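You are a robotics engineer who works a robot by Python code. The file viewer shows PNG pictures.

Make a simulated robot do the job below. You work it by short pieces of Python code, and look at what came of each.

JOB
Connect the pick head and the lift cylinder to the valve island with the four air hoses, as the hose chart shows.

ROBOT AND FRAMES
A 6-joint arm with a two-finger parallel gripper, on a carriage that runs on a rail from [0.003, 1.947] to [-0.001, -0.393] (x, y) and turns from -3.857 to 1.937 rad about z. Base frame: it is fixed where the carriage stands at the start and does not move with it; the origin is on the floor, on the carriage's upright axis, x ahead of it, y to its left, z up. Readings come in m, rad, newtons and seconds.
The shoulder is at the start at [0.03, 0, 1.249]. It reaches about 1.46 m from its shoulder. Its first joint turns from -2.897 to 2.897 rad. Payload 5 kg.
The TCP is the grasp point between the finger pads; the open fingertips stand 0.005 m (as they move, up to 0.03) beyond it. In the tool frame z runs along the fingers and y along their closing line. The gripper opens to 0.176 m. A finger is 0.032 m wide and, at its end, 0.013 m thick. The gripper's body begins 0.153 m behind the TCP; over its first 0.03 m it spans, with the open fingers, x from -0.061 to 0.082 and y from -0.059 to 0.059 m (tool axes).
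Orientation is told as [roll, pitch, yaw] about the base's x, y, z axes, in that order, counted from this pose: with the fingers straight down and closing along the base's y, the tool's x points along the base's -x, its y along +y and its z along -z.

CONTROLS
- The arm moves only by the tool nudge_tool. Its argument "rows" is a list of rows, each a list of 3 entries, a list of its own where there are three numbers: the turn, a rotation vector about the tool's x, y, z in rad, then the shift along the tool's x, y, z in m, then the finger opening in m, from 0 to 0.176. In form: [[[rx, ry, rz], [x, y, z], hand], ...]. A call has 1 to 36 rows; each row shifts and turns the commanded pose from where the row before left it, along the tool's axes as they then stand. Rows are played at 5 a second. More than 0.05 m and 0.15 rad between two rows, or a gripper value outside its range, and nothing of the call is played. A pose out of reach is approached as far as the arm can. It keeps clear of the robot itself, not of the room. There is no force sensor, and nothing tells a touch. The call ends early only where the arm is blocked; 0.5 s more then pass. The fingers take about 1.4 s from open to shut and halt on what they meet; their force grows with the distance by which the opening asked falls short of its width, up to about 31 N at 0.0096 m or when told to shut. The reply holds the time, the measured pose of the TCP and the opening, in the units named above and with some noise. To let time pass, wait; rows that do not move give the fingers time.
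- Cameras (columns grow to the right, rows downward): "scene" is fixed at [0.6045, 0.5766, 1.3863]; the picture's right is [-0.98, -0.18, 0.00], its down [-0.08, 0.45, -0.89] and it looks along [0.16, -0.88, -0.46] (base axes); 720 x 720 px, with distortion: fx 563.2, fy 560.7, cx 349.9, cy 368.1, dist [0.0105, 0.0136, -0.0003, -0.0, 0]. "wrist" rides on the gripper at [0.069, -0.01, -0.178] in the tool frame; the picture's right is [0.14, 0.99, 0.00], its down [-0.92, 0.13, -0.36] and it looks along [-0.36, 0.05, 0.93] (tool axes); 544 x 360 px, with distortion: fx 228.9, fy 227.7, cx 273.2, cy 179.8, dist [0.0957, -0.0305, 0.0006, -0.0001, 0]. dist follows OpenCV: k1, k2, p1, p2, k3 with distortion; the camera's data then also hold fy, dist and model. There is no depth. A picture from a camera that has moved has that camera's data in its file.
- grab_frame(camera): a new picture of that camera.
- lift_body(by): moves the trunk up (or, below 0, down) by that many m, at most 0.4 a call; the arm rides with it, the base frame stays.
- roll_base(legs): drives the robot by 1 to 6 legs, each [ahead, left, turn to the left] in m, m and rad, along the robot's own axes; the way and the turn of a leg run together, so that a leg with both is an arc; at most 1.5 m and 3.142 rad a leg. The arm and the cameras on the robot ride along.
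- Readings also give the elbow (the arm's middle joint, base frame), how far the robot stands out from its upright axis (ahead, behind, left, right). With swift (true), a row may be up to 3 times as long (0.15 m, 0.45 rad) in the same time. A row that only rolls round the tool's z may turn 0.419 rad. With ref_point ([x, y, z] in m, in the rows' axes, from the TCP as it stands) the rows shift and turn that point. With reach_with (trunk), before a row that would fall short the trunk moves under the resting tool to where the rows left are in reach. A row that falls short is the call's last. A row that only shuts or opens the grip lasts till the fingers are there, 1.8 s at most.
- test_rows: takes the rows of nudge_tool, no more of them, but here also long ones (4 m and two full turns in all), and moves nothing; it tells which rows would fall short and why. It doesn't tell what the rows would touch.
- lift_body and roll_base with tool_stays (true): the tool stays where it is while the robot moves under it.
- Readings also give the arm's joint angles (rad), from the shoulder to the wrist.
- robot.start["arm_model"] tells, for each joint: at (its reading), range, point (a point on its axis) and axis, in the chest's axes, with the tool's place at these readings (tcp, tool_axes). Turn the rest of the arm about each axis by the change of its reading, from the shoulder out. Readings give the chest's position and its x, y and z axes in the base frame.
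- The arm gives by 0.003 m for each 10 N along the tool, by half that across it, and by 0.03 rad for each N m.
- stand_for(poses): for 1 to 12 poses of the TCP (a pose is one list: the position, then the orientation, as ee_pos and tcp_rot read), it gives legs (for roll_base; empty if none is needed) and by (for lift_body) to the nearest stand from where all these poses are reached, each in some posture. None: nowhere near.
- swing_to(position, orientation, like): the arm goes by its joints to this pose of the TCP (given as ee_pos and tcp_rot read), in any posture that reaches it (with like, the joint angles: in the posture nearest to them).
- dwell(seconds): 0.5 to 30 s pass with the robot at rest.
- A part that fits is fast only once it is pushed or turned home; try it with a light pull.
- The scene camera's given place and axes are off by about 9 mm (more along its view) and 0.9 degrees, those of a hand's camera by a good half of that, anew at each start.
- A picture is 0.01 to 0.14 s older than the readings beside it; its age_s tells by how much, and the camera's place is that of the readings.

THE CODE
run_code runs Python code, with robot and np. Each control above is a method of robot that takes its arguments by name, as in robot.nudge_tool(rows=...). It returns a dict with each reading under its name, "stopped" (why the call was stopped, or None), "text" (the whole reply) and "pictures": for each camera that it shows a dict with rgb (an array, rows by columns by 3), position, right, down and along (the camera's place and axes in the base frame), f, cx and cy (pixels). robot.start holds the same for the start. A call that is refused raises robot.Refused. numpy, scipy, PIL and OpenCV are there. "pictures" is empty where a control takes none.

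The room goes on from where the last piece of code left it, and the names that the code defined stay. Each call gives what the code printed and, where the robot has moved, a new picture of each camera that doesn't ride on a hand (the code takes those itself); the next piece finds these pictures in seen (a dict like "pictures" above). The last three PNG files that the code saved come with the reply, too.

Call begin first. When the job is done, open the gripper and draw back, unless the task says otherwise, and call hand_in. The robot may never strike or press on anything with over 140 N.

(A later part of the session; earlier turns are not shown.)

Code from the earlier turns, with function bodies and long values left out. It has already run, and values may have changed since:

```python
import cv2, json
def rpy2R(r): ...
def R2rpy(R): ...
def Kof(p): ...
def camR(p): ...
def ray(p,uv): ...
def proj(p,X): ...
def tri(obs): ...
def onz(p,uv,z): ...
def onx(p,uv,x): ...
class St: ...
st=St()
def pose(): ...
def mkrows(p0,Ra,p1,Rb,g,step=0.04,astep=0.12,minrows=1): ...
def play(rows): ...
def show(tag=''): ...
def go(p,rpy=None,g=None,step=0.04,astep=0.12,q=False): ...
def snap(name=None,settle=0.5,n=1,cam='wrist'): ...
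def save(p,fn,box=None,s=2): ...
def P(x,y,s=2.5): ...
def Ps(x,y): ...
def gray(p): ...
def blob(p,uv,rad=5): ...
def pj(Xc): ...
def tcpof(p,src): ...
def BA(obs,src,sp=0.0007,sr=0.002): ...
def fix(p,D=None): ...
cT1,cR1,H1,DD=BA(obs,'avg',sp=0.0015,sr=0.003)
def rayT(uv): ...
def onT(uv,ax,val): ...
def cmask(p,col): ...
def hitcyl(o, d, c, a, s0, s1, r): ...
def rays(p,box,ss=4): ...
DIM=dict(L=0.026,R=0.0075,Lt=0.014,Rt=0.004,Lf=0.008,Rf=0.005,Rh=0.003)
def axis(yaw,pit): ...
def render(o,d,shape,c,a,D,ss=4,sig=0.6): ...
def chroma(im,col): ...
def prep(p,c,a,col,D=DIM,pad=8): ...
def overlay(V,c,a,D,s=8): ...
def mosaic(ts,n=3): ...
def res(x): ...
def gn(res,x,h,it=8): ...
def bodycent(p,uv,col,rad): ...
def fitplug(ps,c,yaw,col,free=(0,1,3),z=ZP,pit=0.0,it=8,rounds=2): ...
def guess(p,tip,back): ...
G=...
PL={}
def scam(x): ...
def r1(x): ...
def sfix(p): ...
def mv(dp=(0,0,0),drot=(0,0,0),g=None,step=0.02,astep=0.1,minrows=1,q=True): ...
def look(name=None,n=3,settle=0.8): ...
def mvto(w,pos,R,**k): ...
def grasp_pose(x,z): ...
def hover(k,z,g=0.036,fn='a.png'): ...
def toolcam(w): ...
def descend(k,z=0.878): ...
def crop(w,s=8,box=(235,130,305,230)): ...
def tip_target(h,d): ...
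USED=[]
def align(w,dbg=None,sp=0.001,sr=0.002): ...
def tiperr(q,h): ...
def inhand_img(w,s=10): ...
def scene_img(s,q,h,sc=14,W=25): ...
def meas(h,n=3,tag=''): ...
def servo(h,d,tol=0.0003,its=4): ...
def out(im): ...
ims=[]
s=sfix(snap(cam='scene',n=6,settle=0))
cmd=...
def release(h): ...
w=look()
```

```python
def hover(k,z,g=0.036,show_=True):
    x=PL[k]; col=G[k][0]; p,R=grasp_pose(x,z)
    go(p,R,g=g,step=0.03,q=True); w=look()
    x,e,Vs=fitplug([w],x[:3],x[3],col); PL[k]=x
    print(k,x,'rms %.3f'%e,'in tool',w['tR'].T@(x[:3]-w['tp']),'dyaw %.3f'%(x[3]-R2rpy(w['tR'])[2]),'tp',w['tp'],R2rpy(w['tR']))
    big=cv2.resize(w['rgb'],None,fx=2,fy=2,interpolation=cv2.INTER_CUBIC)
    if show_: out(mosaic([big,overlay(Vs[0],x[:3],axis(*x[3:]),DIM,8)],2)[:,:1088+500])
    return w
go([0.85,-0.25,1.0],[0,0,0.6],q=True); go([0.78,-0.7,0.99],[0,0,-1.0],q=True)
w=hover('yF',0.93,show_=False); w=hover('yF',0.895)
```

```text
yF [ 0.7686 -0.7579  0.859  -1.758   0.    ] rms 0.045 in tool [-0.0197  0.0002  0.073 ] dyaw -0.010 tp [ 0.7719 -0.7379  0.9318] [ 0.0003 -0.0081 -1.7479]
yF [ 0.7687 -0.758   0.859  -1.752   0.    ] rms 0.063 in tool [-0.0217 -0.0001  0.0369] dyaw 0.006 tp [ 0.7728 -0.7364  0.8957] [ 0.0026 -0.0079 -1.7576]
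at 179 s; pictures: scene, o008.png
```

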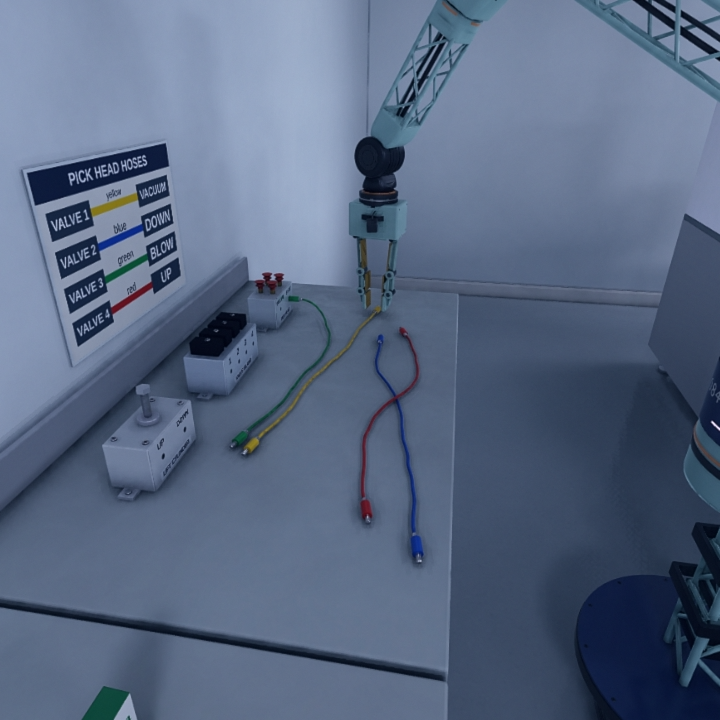

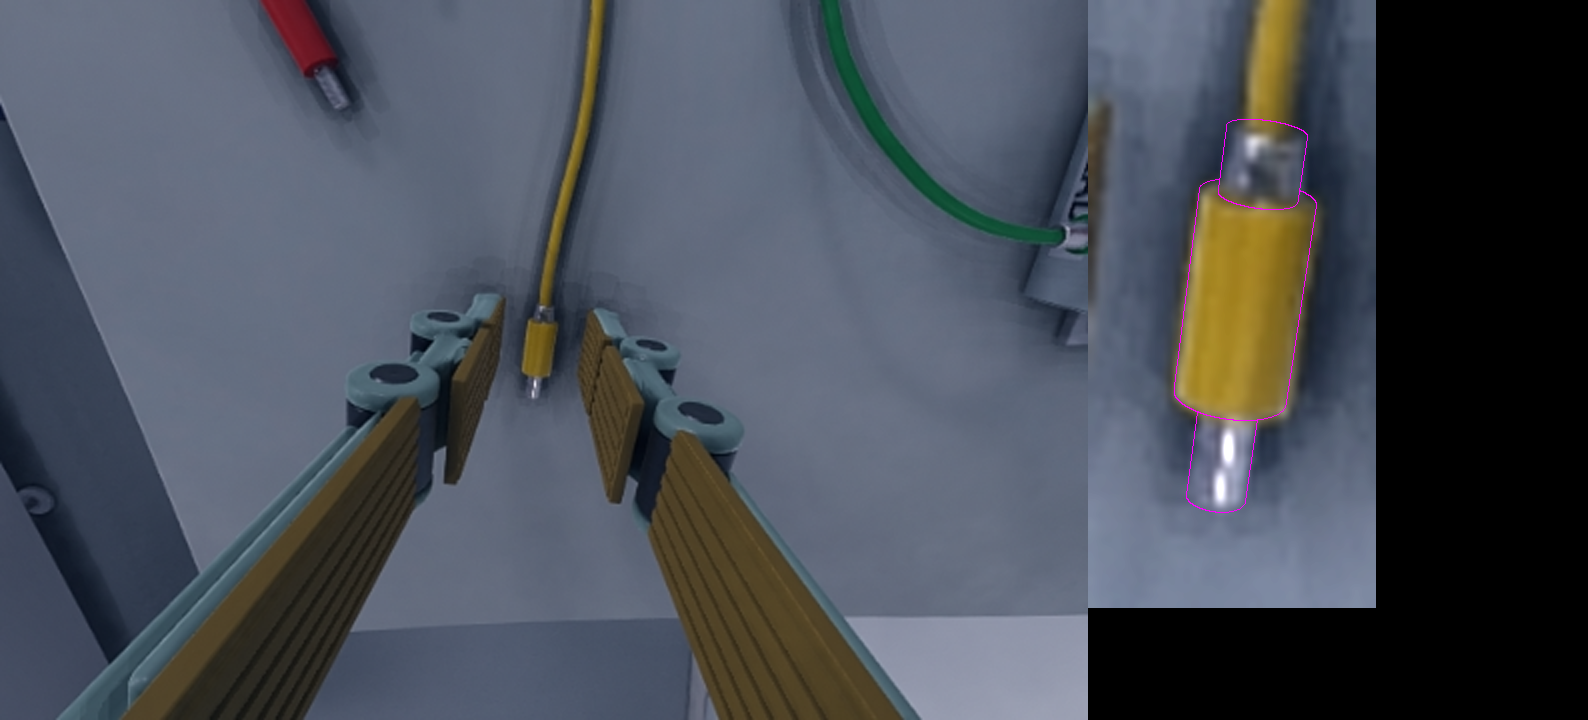

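```python
def grab(k,z=0.878,g=0.028):
    x=PL[k]; p,R=grasp_pose(x,z); mvto(st.w,p,R,g=g,step=0.008); w1=look()
    x1,e,Vs=fitplug([w1],x[:3],x[3],G[k][0]); pre=w1['tR'].T@(x1[:3]-w1['tp'])
    print(k,x1,'rms %.3f'%e,'in tool',pre,'dyaw %.3f'%(x1[3]-R2rpy(w1['tR'])[2]),'tp',w1['tp'],R2rpy(w1['tR']))
    mv(g=0.0); w2=look(); pre2=w2['tR'].T@(x1[:3]-w2['tp']); print('closed',st.r['finger_gap'],pre2)
    st.inh=np.array([(pre[0]+pre2[0])/2,0.0003,(pre[2]+pre2[2])/2]); st.ax=w2['tR'].T@axis(R2rpy(w2['tR'])[2],0)
    mv([0,0,0.04],step=0.01); w3=look(); print('lifted',st.r['finger_gap'],'inh',st.inh,st.ax)
    out(mosaic([inhand_img(w) for w in (w1,w2,w3)],3))
grab('yF')
```

```text
yF [ 0.7698 -0.7589  0.859  -1.7547  0.    ] rms 0.065 in tool [-0.0219 -0.0003  0.0206] dyaw 0.002 tp [ 0.7742 -0.7374  0.8796] [-0.0001  0.0002 -1.7569]
closed 0.0136 [-0.023   0.0008  0.0191]
lifted 0.0 inh [-0.0225  0.0003  0.0199] [-1.     -0.     -0.0045]
at 185 s; pictures: scene, o009.png
```

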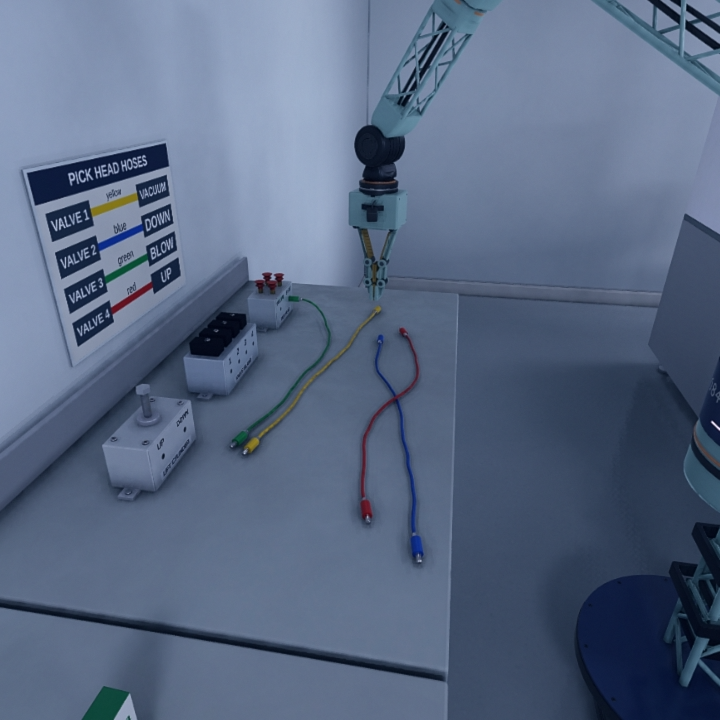

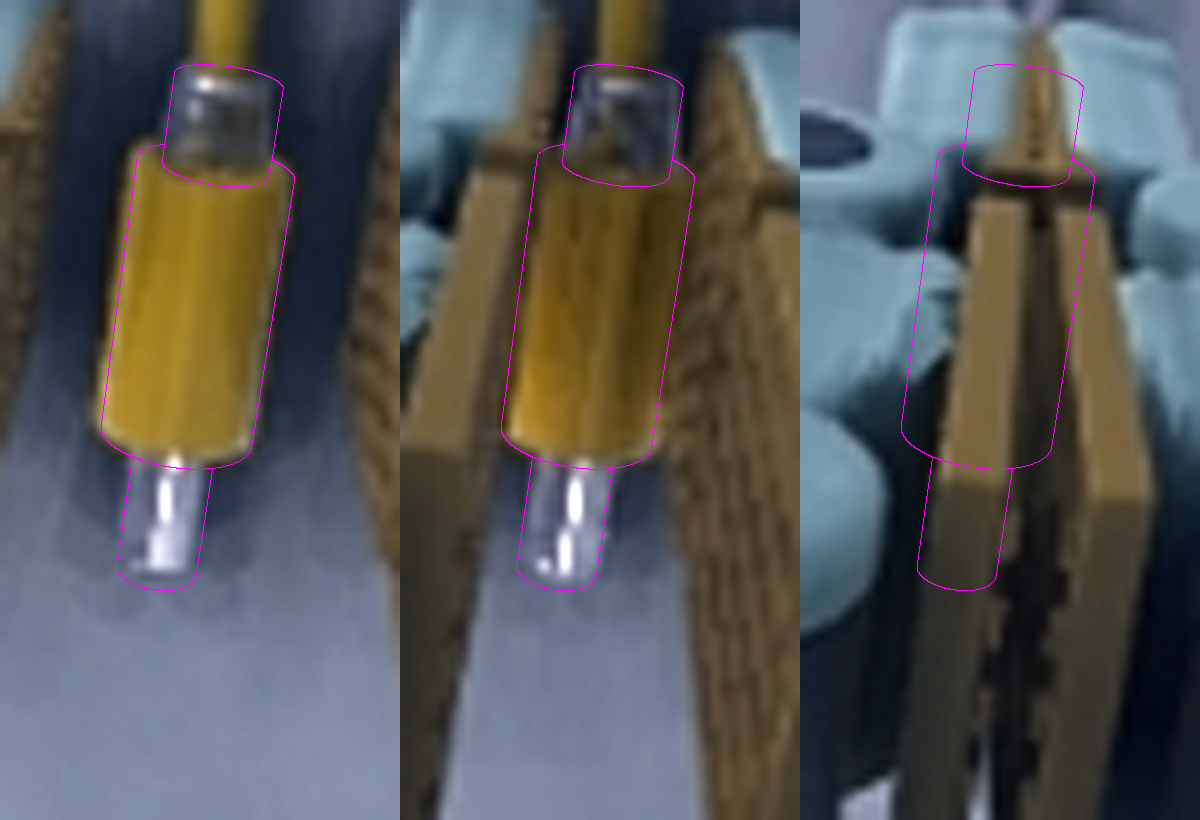

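```python
def grab(k,z=0.876,g=0.026):
    x=PL[k]; p,R=grasp_pose(x,z+0.002); mvto(st.w,p,R,g=g,step=0.006); w0=look()
    x1,e,Vs=fitplug([w0],x[:3],x[3],G[k][0]); p,R=grasp_pose(x1,z); print('first',w0['tp'])
    mvto(w0,p,R,step=0.002); w1=look()
    x1,e,Vs=fitplug([w1],x1[:3],x1[3],G[k][0]); pre=w1['tR'].T@(x1[:3]-w1['tp'])
    print(k,x1,'rms %.3f'%e,'in tool',pre,'dyaw %.3f'%(x1[3]-R2rpy(w1['tR'])[2]),'tp',w1['tp'],R2rpy(w1['tR']))
    mv(g=0.0); w2=look(); pre2=w2['tR'].T@(x1[:3]-w2['tp']); print('closed',st.r['finger_gap'],pre2)
    st.inh=np.array([(pre[0]+pre2[0])/2,0.0003,(pre[2]+pre2[2])/2]); st.ax=w2['tR'].T@axis(R2rpy(w2['tR'])[2],0)
    mv([0,0,0.006],step=0.003); mv([0,0,0.034],step=0.01); w3=look(); print('lifted',st.r['finger_gap'],'inh',st.inh,st.ax)
    out(mosaic([inhand_img(w) for w in (w1,w2,w3)],3))
mv(g=0.036)
w=hover('yF',0.91,show_=False); w=hover('yF',0.895,show_=False)
grab('yF')
```

```text
yF [ 0.7692 -0.7587  0.859  -1.7556  0.    ] rms 0.057 in tool [-0.0238 -0.0004  0.0514] dyaw -0.008 tp [ 0.7739 -0.7356  0.9105] [-0.0013  0.0052 -1.7479]
yF [ 0.7689 -0.7584  0.859  -1.7518  0.    ] rms 0.064 in tool [-0.0208 -0.0001  0.0343] dyaw 0.004 tp [ 0.7727 -0.7378  0.8932] [ 0.0019 -0.0035 -1.7556]
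first [ 0.7744 -0.7371  0.8792]
yF [ 0.7694 -0.7593  0.859  -1.7557  0.    ] rms 0.066 in tool [-0.0224 -0.0001  0.0201] dyaw 0.001 tp [ 0.7736 -0.7374  0.8791] [-0.0005  0.0014 -1.7563]
closed 0.0139 [-0.0221  0.0016  0.019 ]
lifted 0.0139 inh [-0.0223  0.0003  0.0196] [-1.      0.      0.0006]
at 197 s; pictures: scene, o010.png
```

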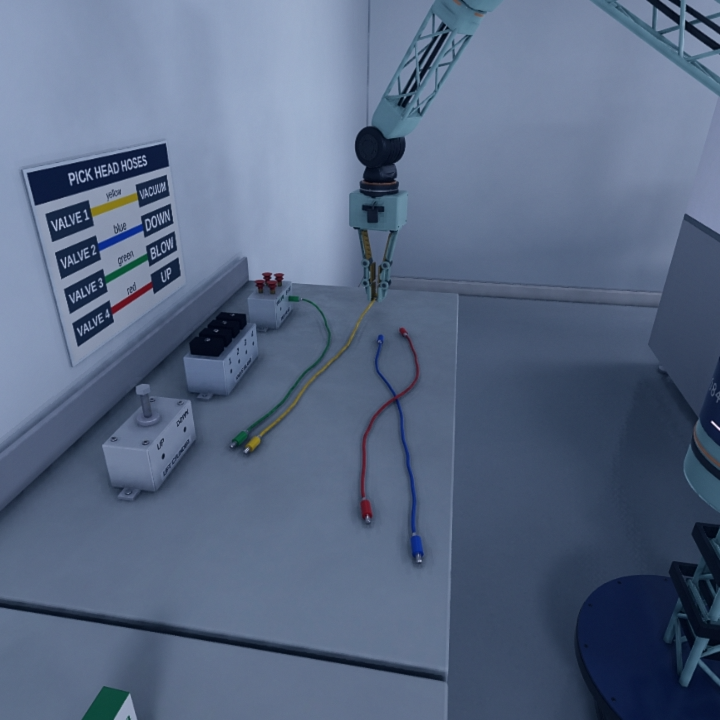

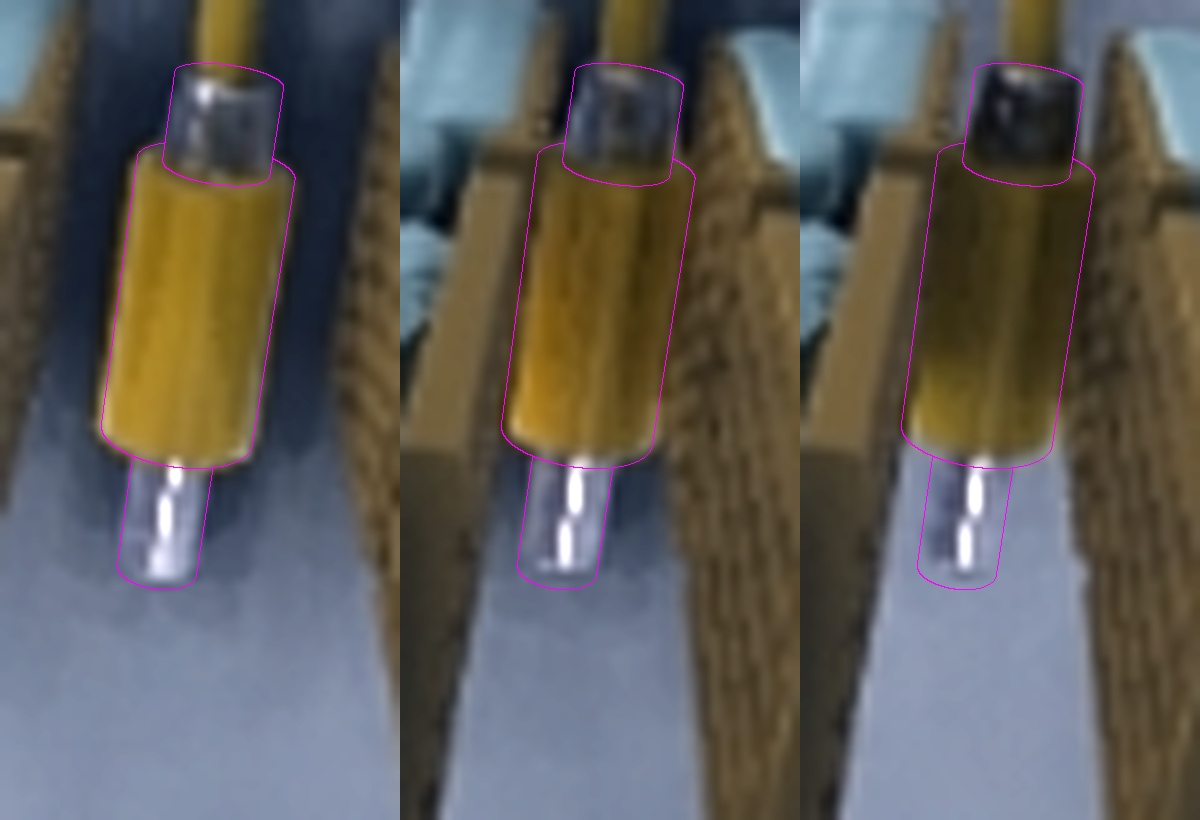

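```python
wa=st.w
go([0.765,-0.81,0.92],None,step=0.01,q=True); wb=look(); show()
out(mosaic([inhand_img(w) for w in (wa,wb)],2))
```

```text
t 199.8 [0.7641, -0.8081, 0.9179] [-0.003, 0.0, -1.754] gap 0.0139 q [0.579, 0.944, 0.0, 1.529, -0.002, 0.67, 1.178]
at 200 s; pictures: scene, o011.png
```

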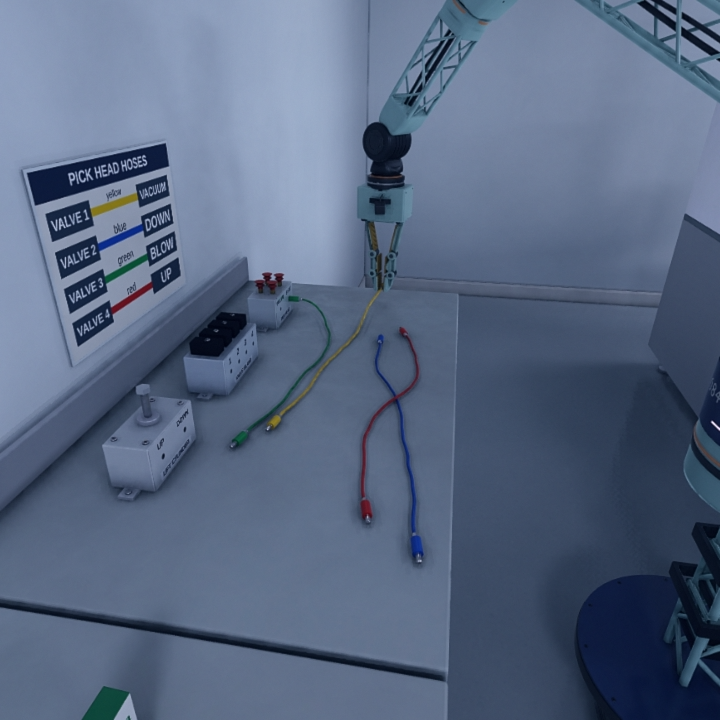

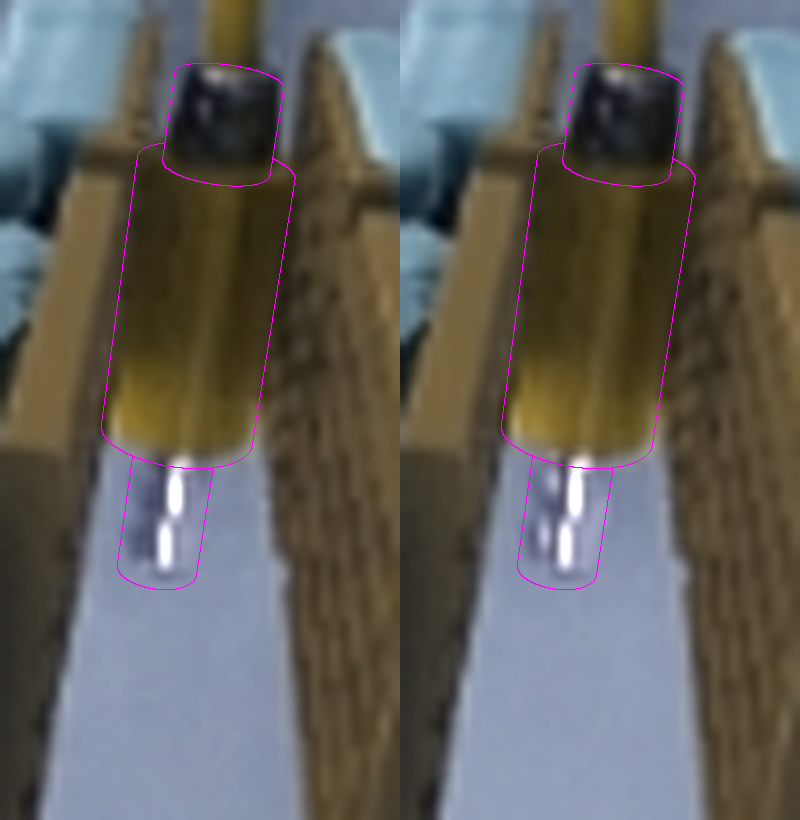

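```python
st.inh=np.array([-0.0214,0.0003,0.019]); st.ax=np.array([-1.,0,0])
go([0.80,-0.74,0.93],[0,0,-1.0],step=0.012,astep=0.1,q=True)
go([0.86,-0.66,0.935],[0,0,-0.25],step=0.012,astep=0.1,q=True)
p,R=tip_target('VAC',0.02); go(p+[0,0,0.015],R,step=0.012,astep=0.1,q=True); w=look()
p,R=tip_target('VAC',0.015); mvto(w,p,R,step=0.005)
def check(h):
    meas(h); s=sfix(snap(cam='scene',n=6,settle=0))
    out(cv2.resize(st.q['rgb'],None,fx=2,fy=2,interpolation=cv2.INTER_CUBIC))
    out(mosaic([inhand_img(st.q),scene_img(s,st.q,h,sc=14 if H1[h][1]<-0.2 else 10,W=25 if H1[h][1]<-0.2 else 38)],2))
check('VAC')
```

```text
tip err mm [-15.45  -0.44   0.16] axis [0.0036 0.01  ] | dx mm [-0.4 -1.1 -0.4] sd [0.05 0.05 0.1 ] rms 5.4 [882, 589, 2553] gap 0.0135 read [0.9366, -0.628, 0.9115]
at 209 s; pictures: scene, o012.png, o013.png
```

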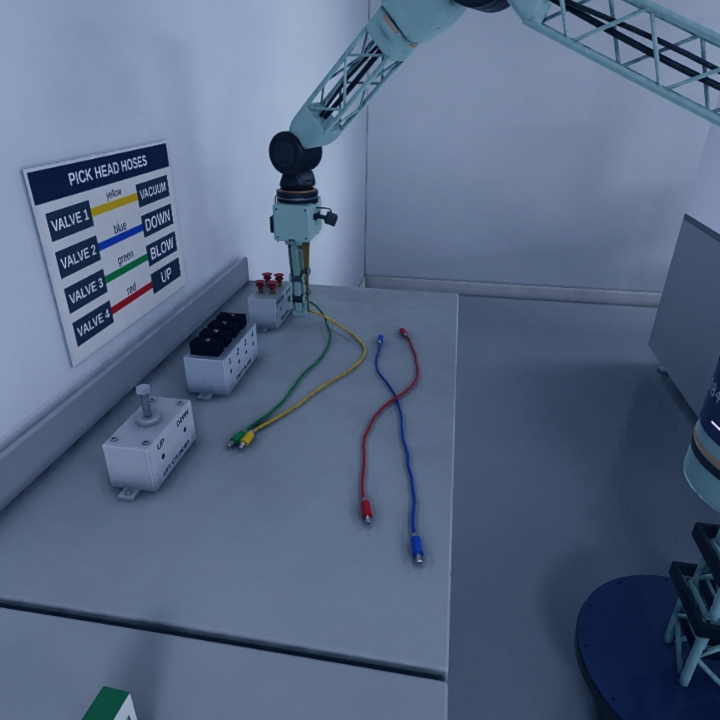

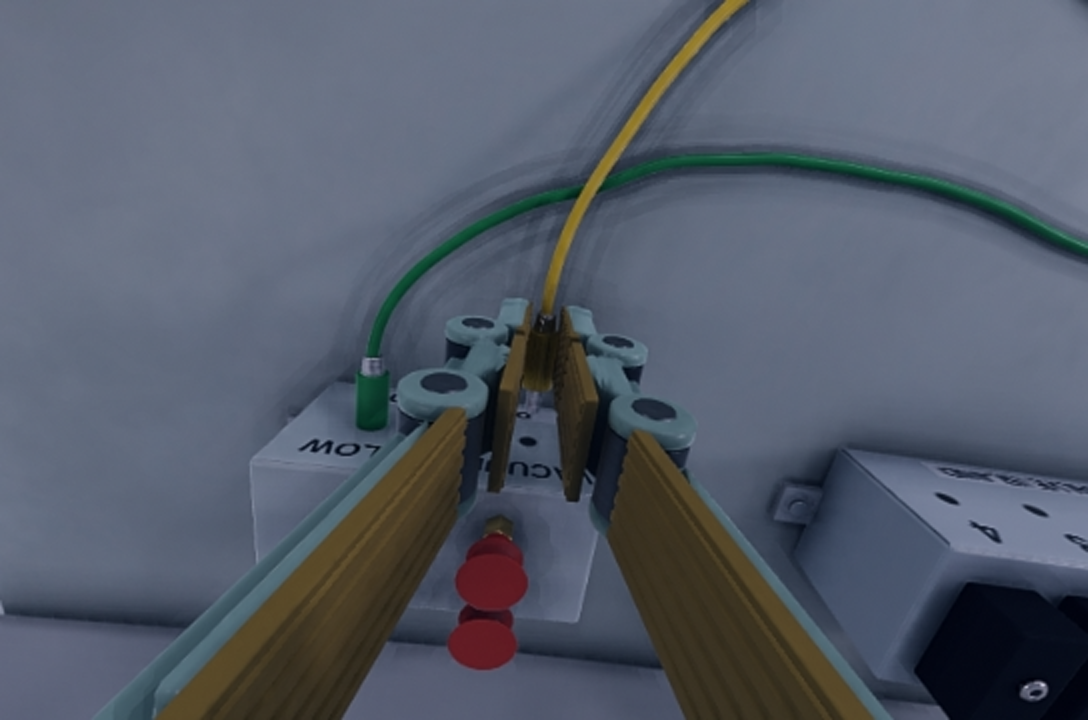

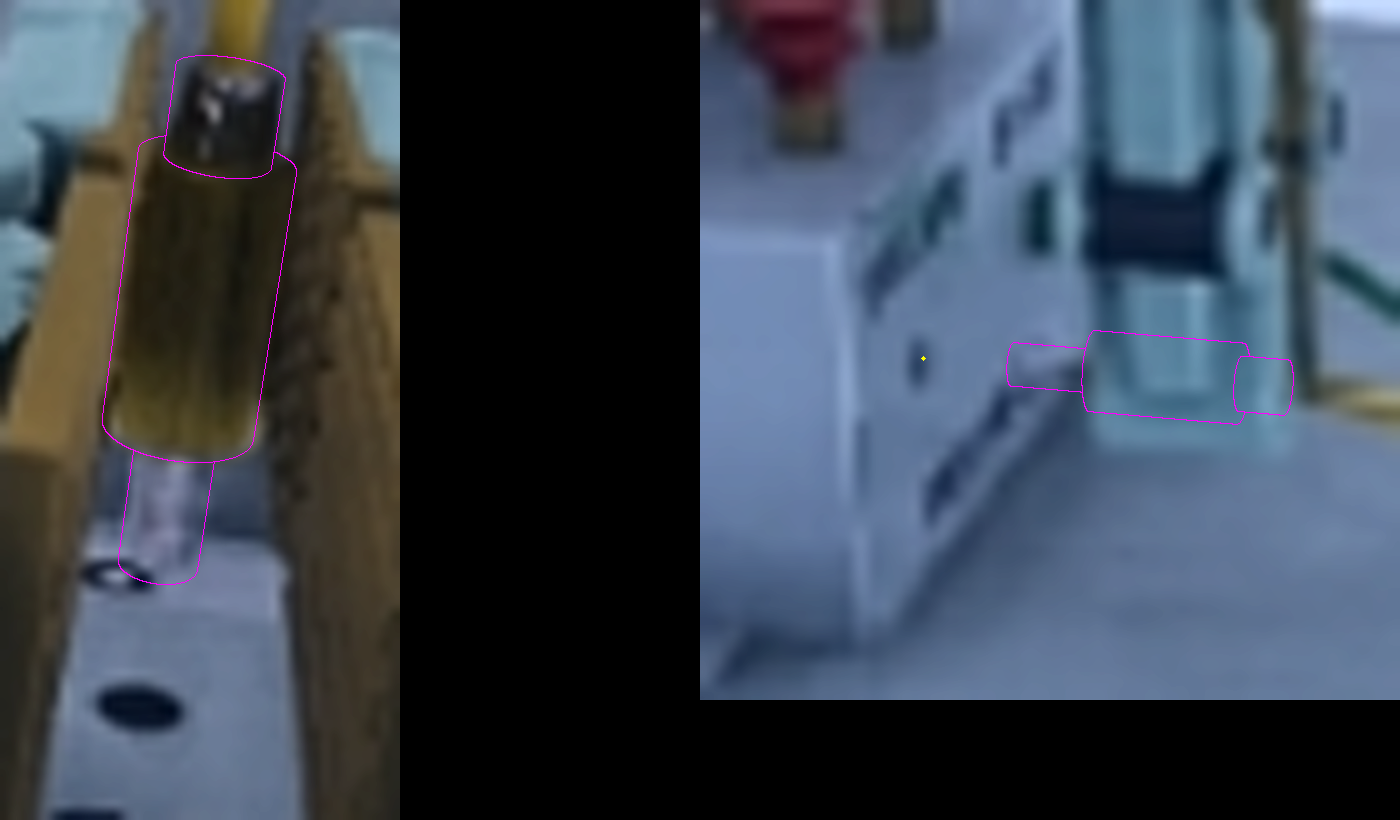

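```python
def level(h):
    q=st.q; a=q['tR']@st.ax; rv=np.cross(a,[1,0,0])
    tip=q['tR']@(st.inh+st.ax*DIM['Lt'])
    return rv,-np.cross(rv,tip)
def approach(h):
    e,a=tiperr(st.q,h); rv,dp=level(h)
    mv(np.array([-0.005,0,0])-e+dp,rv,step=0.004); e,a=meas(h)
    for i in range(4):
        mv([-0.002-e[0] if i else -0.003-e[0],-e[1]*0.8,-e[2]*0.8],step=0.004); e,a=meas(h)
        if abs(e[1:]).max()<0.00045 and e[0]>-0.0035: break
    st.cmd=e[0]
def enter(h):
    ims=[crop(st.q,5)]; e,a=tiperr(st.q,h)
    mv([0.001-e[0],-e[1]*0.5,-e[2]*0.5]); st.cmd=0.001; e,a=meas(h,tag='cmd 1'); ims.append(crop(st.q,5))
    mv([0.003,0,0]); st.cmd+=0.003; e,a=meas(h,tag='cmd 4'); ims.append(crop(st.q,5))
    out(mosaic(ims+[inhand_img(st.q,6)],4))
approach('VAC'); enter('VAC')
```

```text
tip err mm [-5.41  0.24  0.89] axis [-0.0063 -0.0024] | dx mm [-0.3 -0.8 -0.1] sd [0.05 0.06 0.11] rms 5.8 [930, 344, 2228] gap 0.0135 read [0.9461, -0.6269, 0.913]
 tip err mm [-3.25 -0.42 -0.19] axis [-0.0066 -0.0014] | dx mm [-0.9 -0.9 -0.3] sd [0.06 0.07 0.12] rms 5.8 [936, 313, 2143] gap 0.0135 read [0.9485, -0.6282, 0.9111]
cmd 1 tip err mm [ 0.54  0.34 -0.03] axis [-0.0073 -0.0031] | dx mm [-0.3  0.   0.4] sd [0.06 0.08 0.12] rms 5.4 [928, 226, 2054] gap 0.0135 read [0.9527, -0.6271, 0.9118]
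cmd 4 tip err mm [ 3.92 -0.1   0.19] axis [-0.0083 -0.0082] | dx mm [-0.9 -1.2  0.8] sd [0.06 0.08 0.12] rms 5.8 [884, 150, 1935] gap 0.0135 read [0.9568, -0.6272, 0.9116]
at 215 s; pictures: scene, o014.png
```

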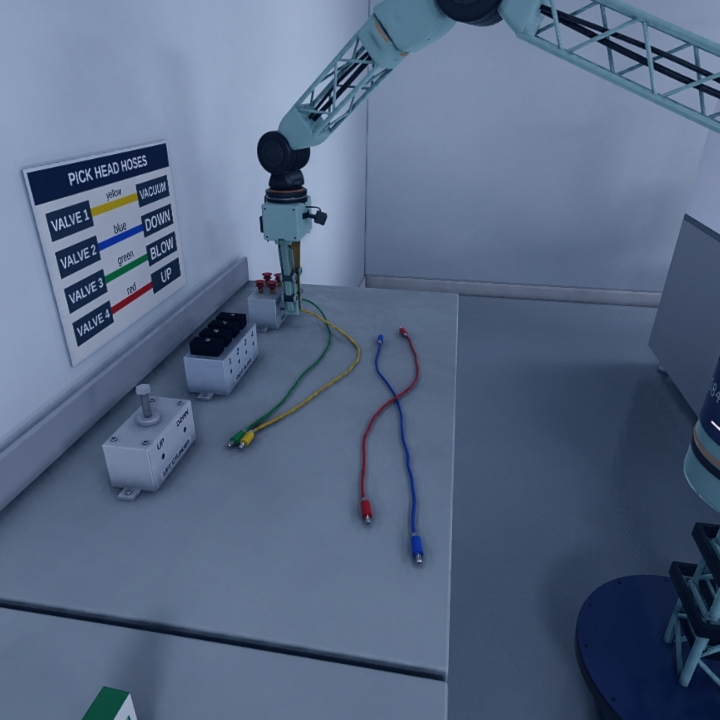

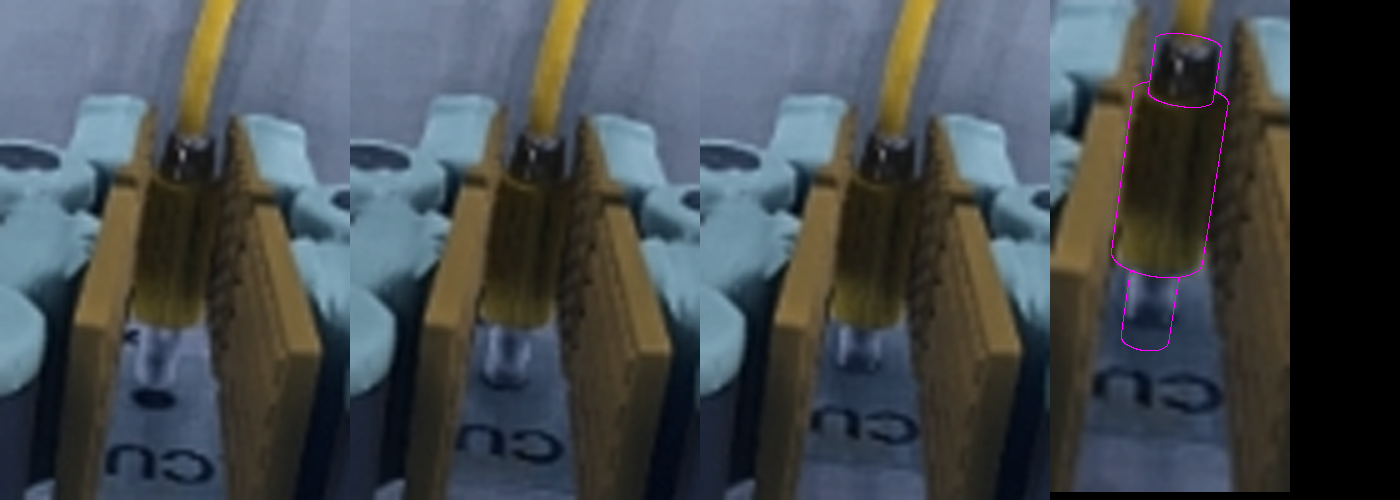

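```python
def seat(h):
    ims=[]
    for c in (0.007,0.010,0.013,0.015,0.017,0.0185):
        mv([c-st.cmd,0,0],step=0.002); st.cmd=c; e,a=meas(h,tag='cmd %.1f'%(c*1000)); ims.append(crop(st.q,4))
        if c-e[0]>0.0062 or st.r['finger_gap']<0.012: print('LAG'); break
    out(mosaic(ims+[inhand_img(st.q,5)],4)); return e
def pull(h):
    for c in (0.014,0.0115,0.014):
        mv([c-st.cmd,0,0],step=0.003); st.cmd=c; e,a=meas(h,tag='cmd %.1f'%(c*1000))
    return e
e=seat('VAC')
if e[0]>0.013: pull('VAC')
```

```text
cmd 7.0 tip err mm [ 5.43 -0.08  0.23] axis [-0.0087 -0.0088] | dx mm [-1.1 -0.2  0.3] sd [0.06 0.08 0.12] rms 5.2 [871, 120, 1891] gap 0.0135 read [0.9584, -0.6277, 0.911]
cmd 10.0 tip err mm [8.14 0.   0.43] axis [-0.0103 -0.0117] | dx mm [-0.5  0.4  0.5] sd [0.06 0.08 0.13] rms 5.2 [845, 61, 1804] gap 0.0135 read [0.9612, -0.6285, 0.9121]
cmd 13.0 tip err mm [ 9.9  -0.12  0.26] axis [-0.008 -0.011] | dx mm [-1.1 -0.4  0.8] sd [0.06 0.08 0.13] rms 5.7 [832, 1764] gap 0.0135 read [0.963, -0.6276, 0.9118]
cmd 15.0 tip err mm [12.52 -0.1   0.35] axis [-0.0087 -0.0126] | dx mm [-0.3 -0.4  0.5] sd [0.06 0.09 0.14] rms 5.1 [807, 1685] gap 0.0135 read [0.9638, -0.6281, 0.912]
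cmd 17.0 tip err mm [13.64 -0.14  0.21] axis [-0.0094 -0.0124] | dx mm [-0.3 -0.2  0.3] sd [0.06 0.09 0.13] rms 5.9 [801, 1653] gap 0.0135 read [0.9655, -0.6279, 0.9128]
cmd 18.5 tip err mm [14.39 -0.13  0.24] axis [-0.008 -0.015] | dx mm [-0.4 -1.   0.4] sd [0.06 0.09 0.14] rms 5.2 [797, 1626] gap 0.0135 read [0.9664, -0.6271, 0.9115]
cmd 14.0 tip err mm [14.44 -0.15  0.32] axis [-0.0083 -0.0054] | dx mm [-0.5 -1.3  0.5] sd [0.06 0.08 0.13] rms 5.7 [812, 1658] gap 0.0135 read [0.9662, -0.627, 0.9112]
cmd 11.5 tip err mm [14.42 -0.16  0.29] axis [-0.0088  0.0034] | dx mm [-0.3 -0.9  0.3] sd [0.06 0.09 0.14] rms 5.2 [830, 1687] gap 0.0135 read [0.966, -0.627, 0.911]
cmd 14.0 tip err mm [14.38 -0.14  0.29] axis [-0.0097 -0.0039] | dx mm [ 0.1 -1.   0.3] sd [0.06 0.09 0.14] rms 5.4 [814, 1660] gap 0.0135 read [0.9661, -0.627, 0.9112]
at 227 s; pictures: scene, o015.png
```

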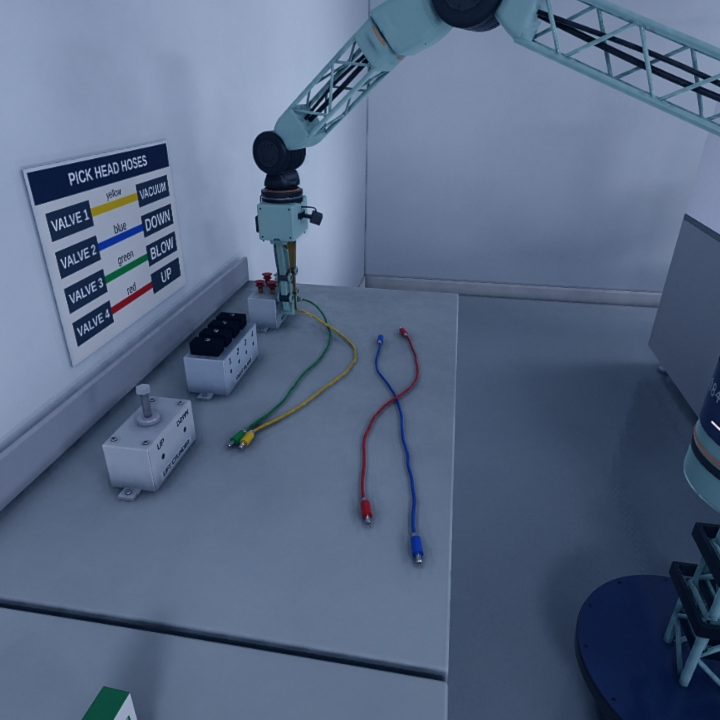

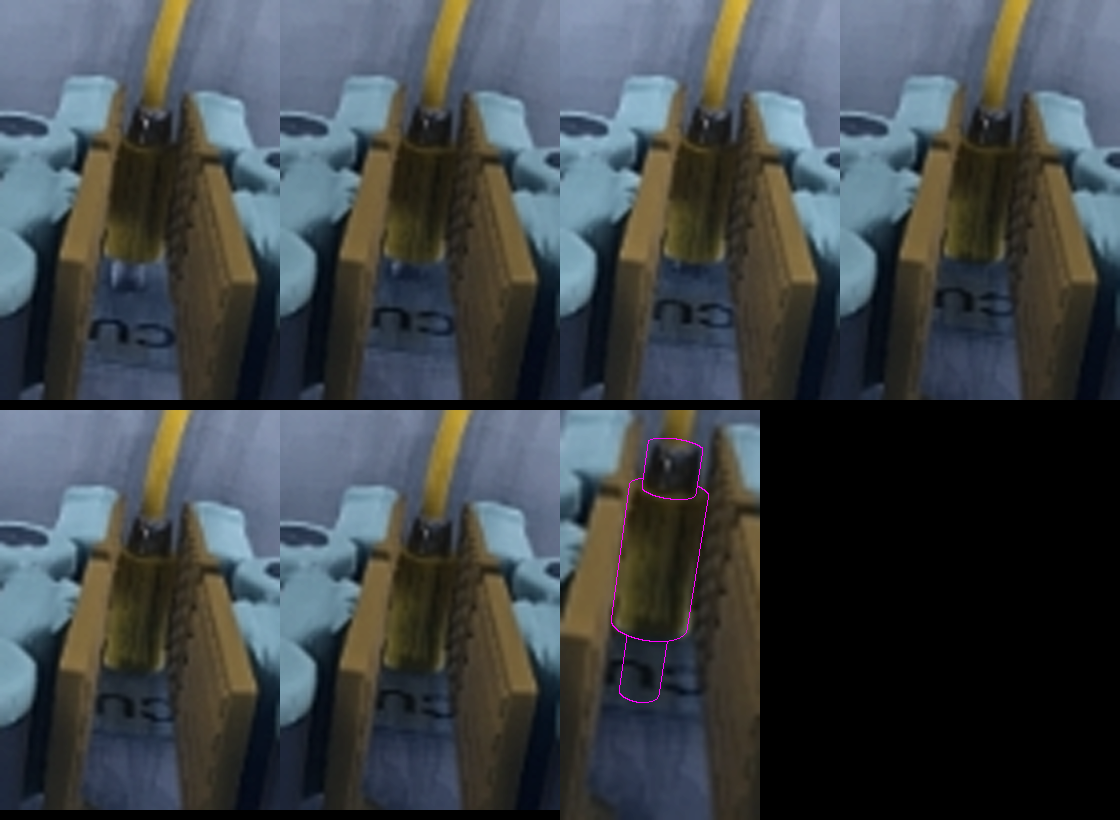

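```python
release('VAC')
def big(w,s=2.5): out(cv2.resize(w['rgb'],None,fx=s,fy=s,interpolation=cv2.INTER_CUBIC))
go([0.9,-0.66,0.97],[0,0,0],g=0.1,q=True); w=look(); big(w)
go([0.86,-0.25,0.99],[0,0,0.7],q=True); go([0.885,-0.18,0.94],[0,0,1.2],q=True); w=look(); big(w)
```

```text
at 238 s; pictures: scene, o016.png, o017.png
```

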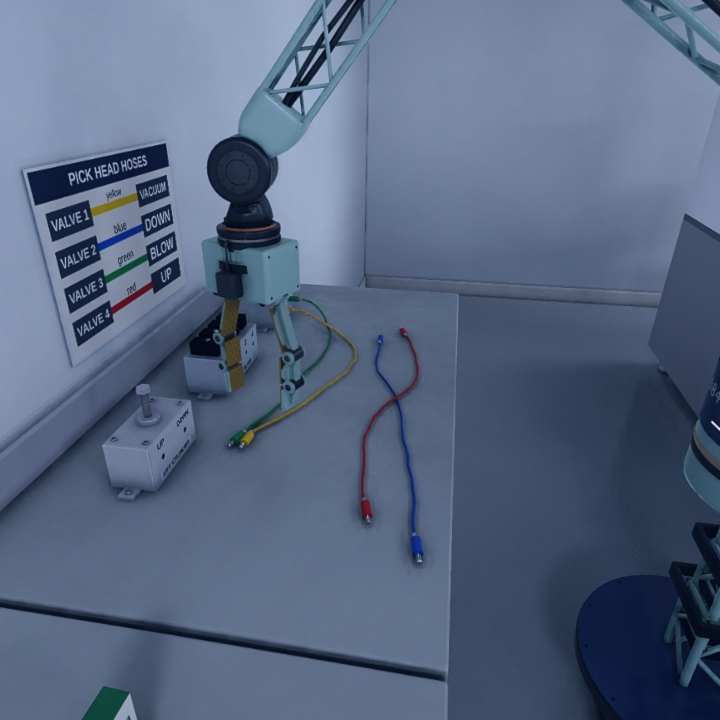

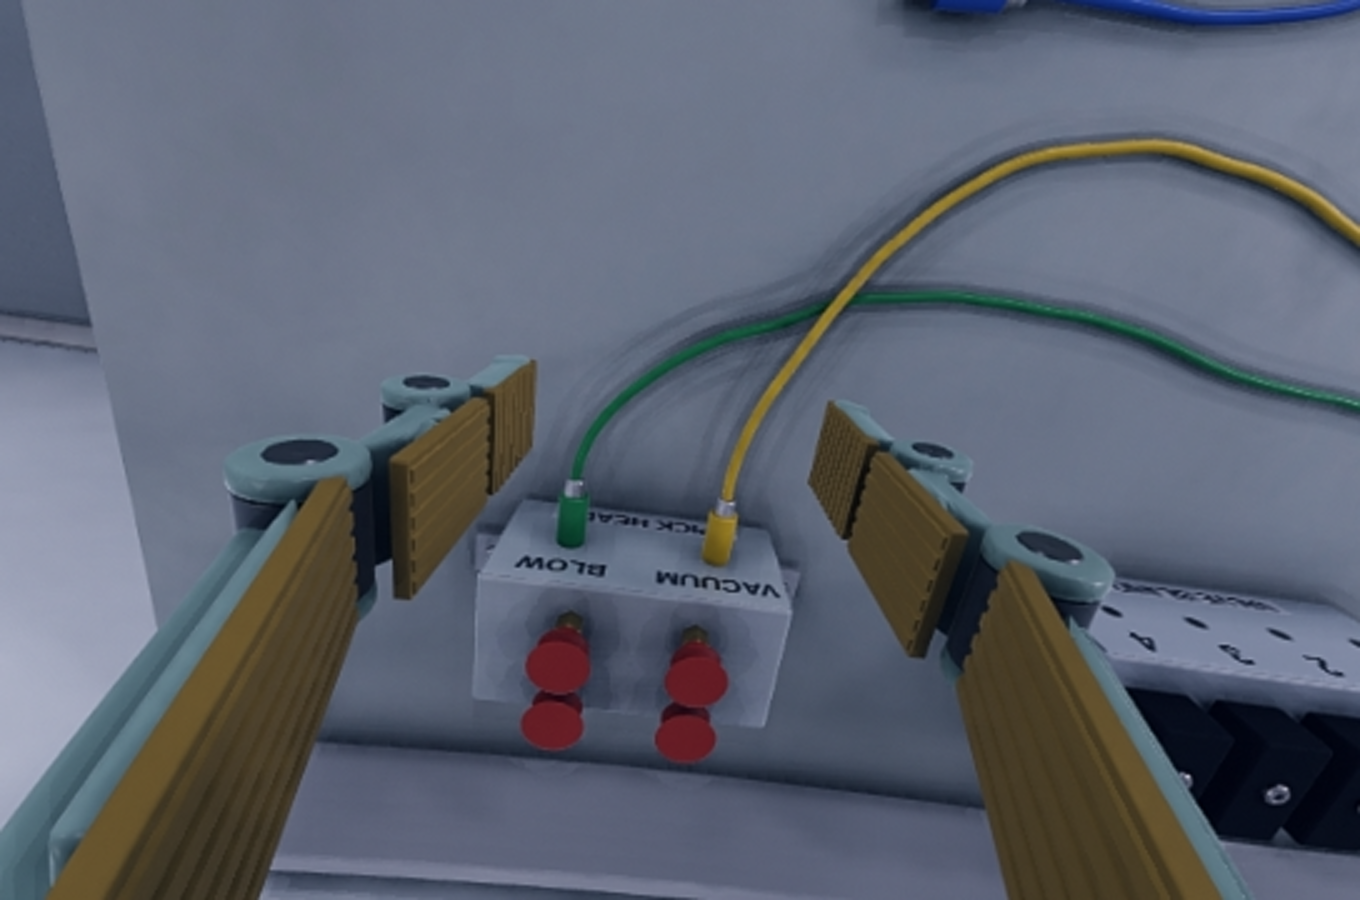

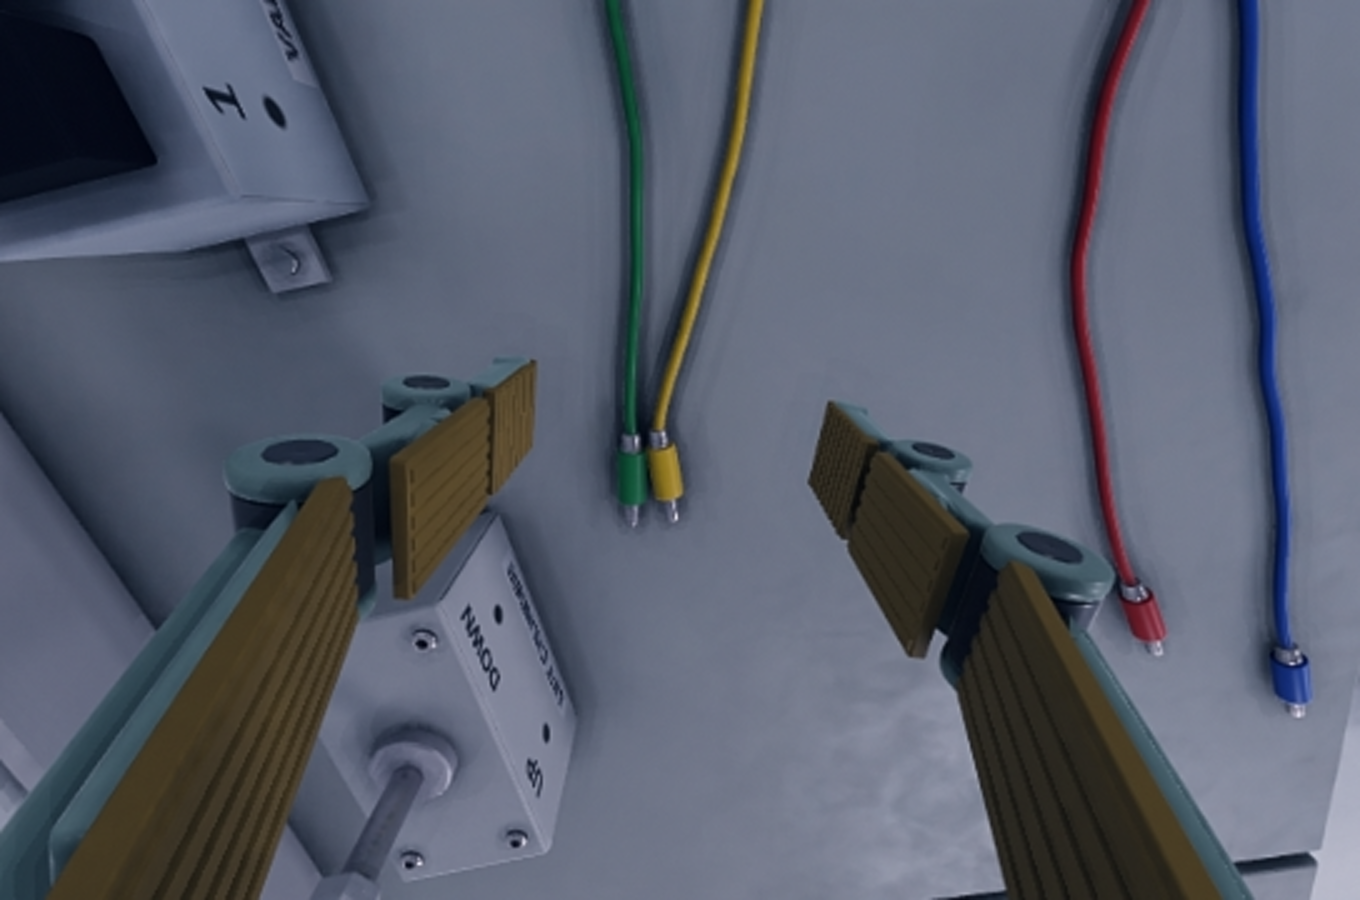

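```python
A=onz(w,P(722,200),0.8545); B=onz(w,P(704,268),0.8545); Gn=onz(w,P(637,230),0.8545); print(A,B,Gn)
c=(A+B)/2; yw=np.arctan2(*(B-A)[[1,0]]); print(c,yw)
go([c[0],c[1],0.90],[0,0,yw],g=0.016,q=True); w=look(); print(w['tp']); out(crop(w,6,(215,110,335,230)))
mvto(w,[c[0],c[1],0.8785],rpy2R([0,0,yw]),step=0.005); w=look(); print(w['tp']); out(crop(w,6,(215,110,335,230)))
```

```text
[ 0.8506 -0.2469  0.8545] [ 0.8631 -0.2234  0.8545] [ 0.8868 -0.244   0.8545]
[ 0.8568 -0.2351  0.8545] 1.0804435391222185
[ 0.856  -0.2361  0.8986]
[ 0.8577 -0.2351  0.8786]
at 242 s; pictures: scene, o018.png, o019.png
```

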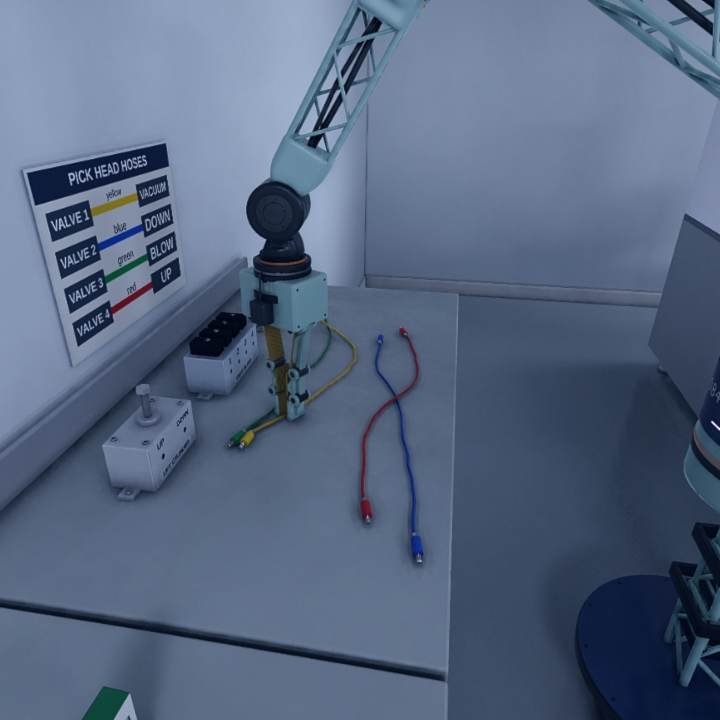

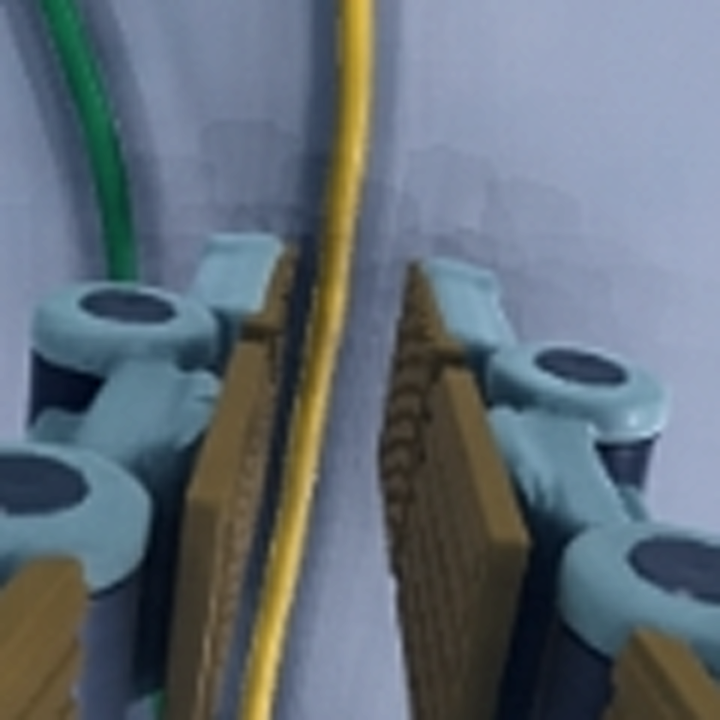

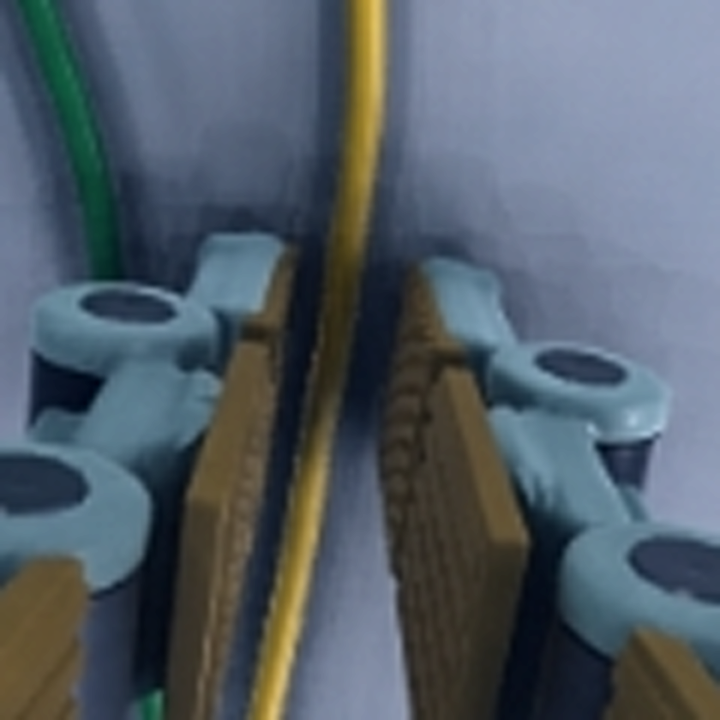

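```python
mv([0,0,-0.0007],g=0.004,minrows=3); show()
mv([-0.065,0.0,0],[0,0,0.5],step=0.006); w=look(); show(); big(w,2)
```

```text
t 242.8 [0.8569, -0.2337, 0.8788] [-0.002, -0.003, 1.083] gap 0.0072 q [-0.112, 0.946, 0.0, 1.663, -0.002, 0.531, -0.972]
 t 246.4 [0.7927, -0.235, 0.8783] [-0.002, -0.003, 1.576] gap 0.0049 q [-0.119, 0.892, 0.0, 1.829, 0.009, 0.419, -1.464]
at 246 s; pictures: scene, o020.png
```

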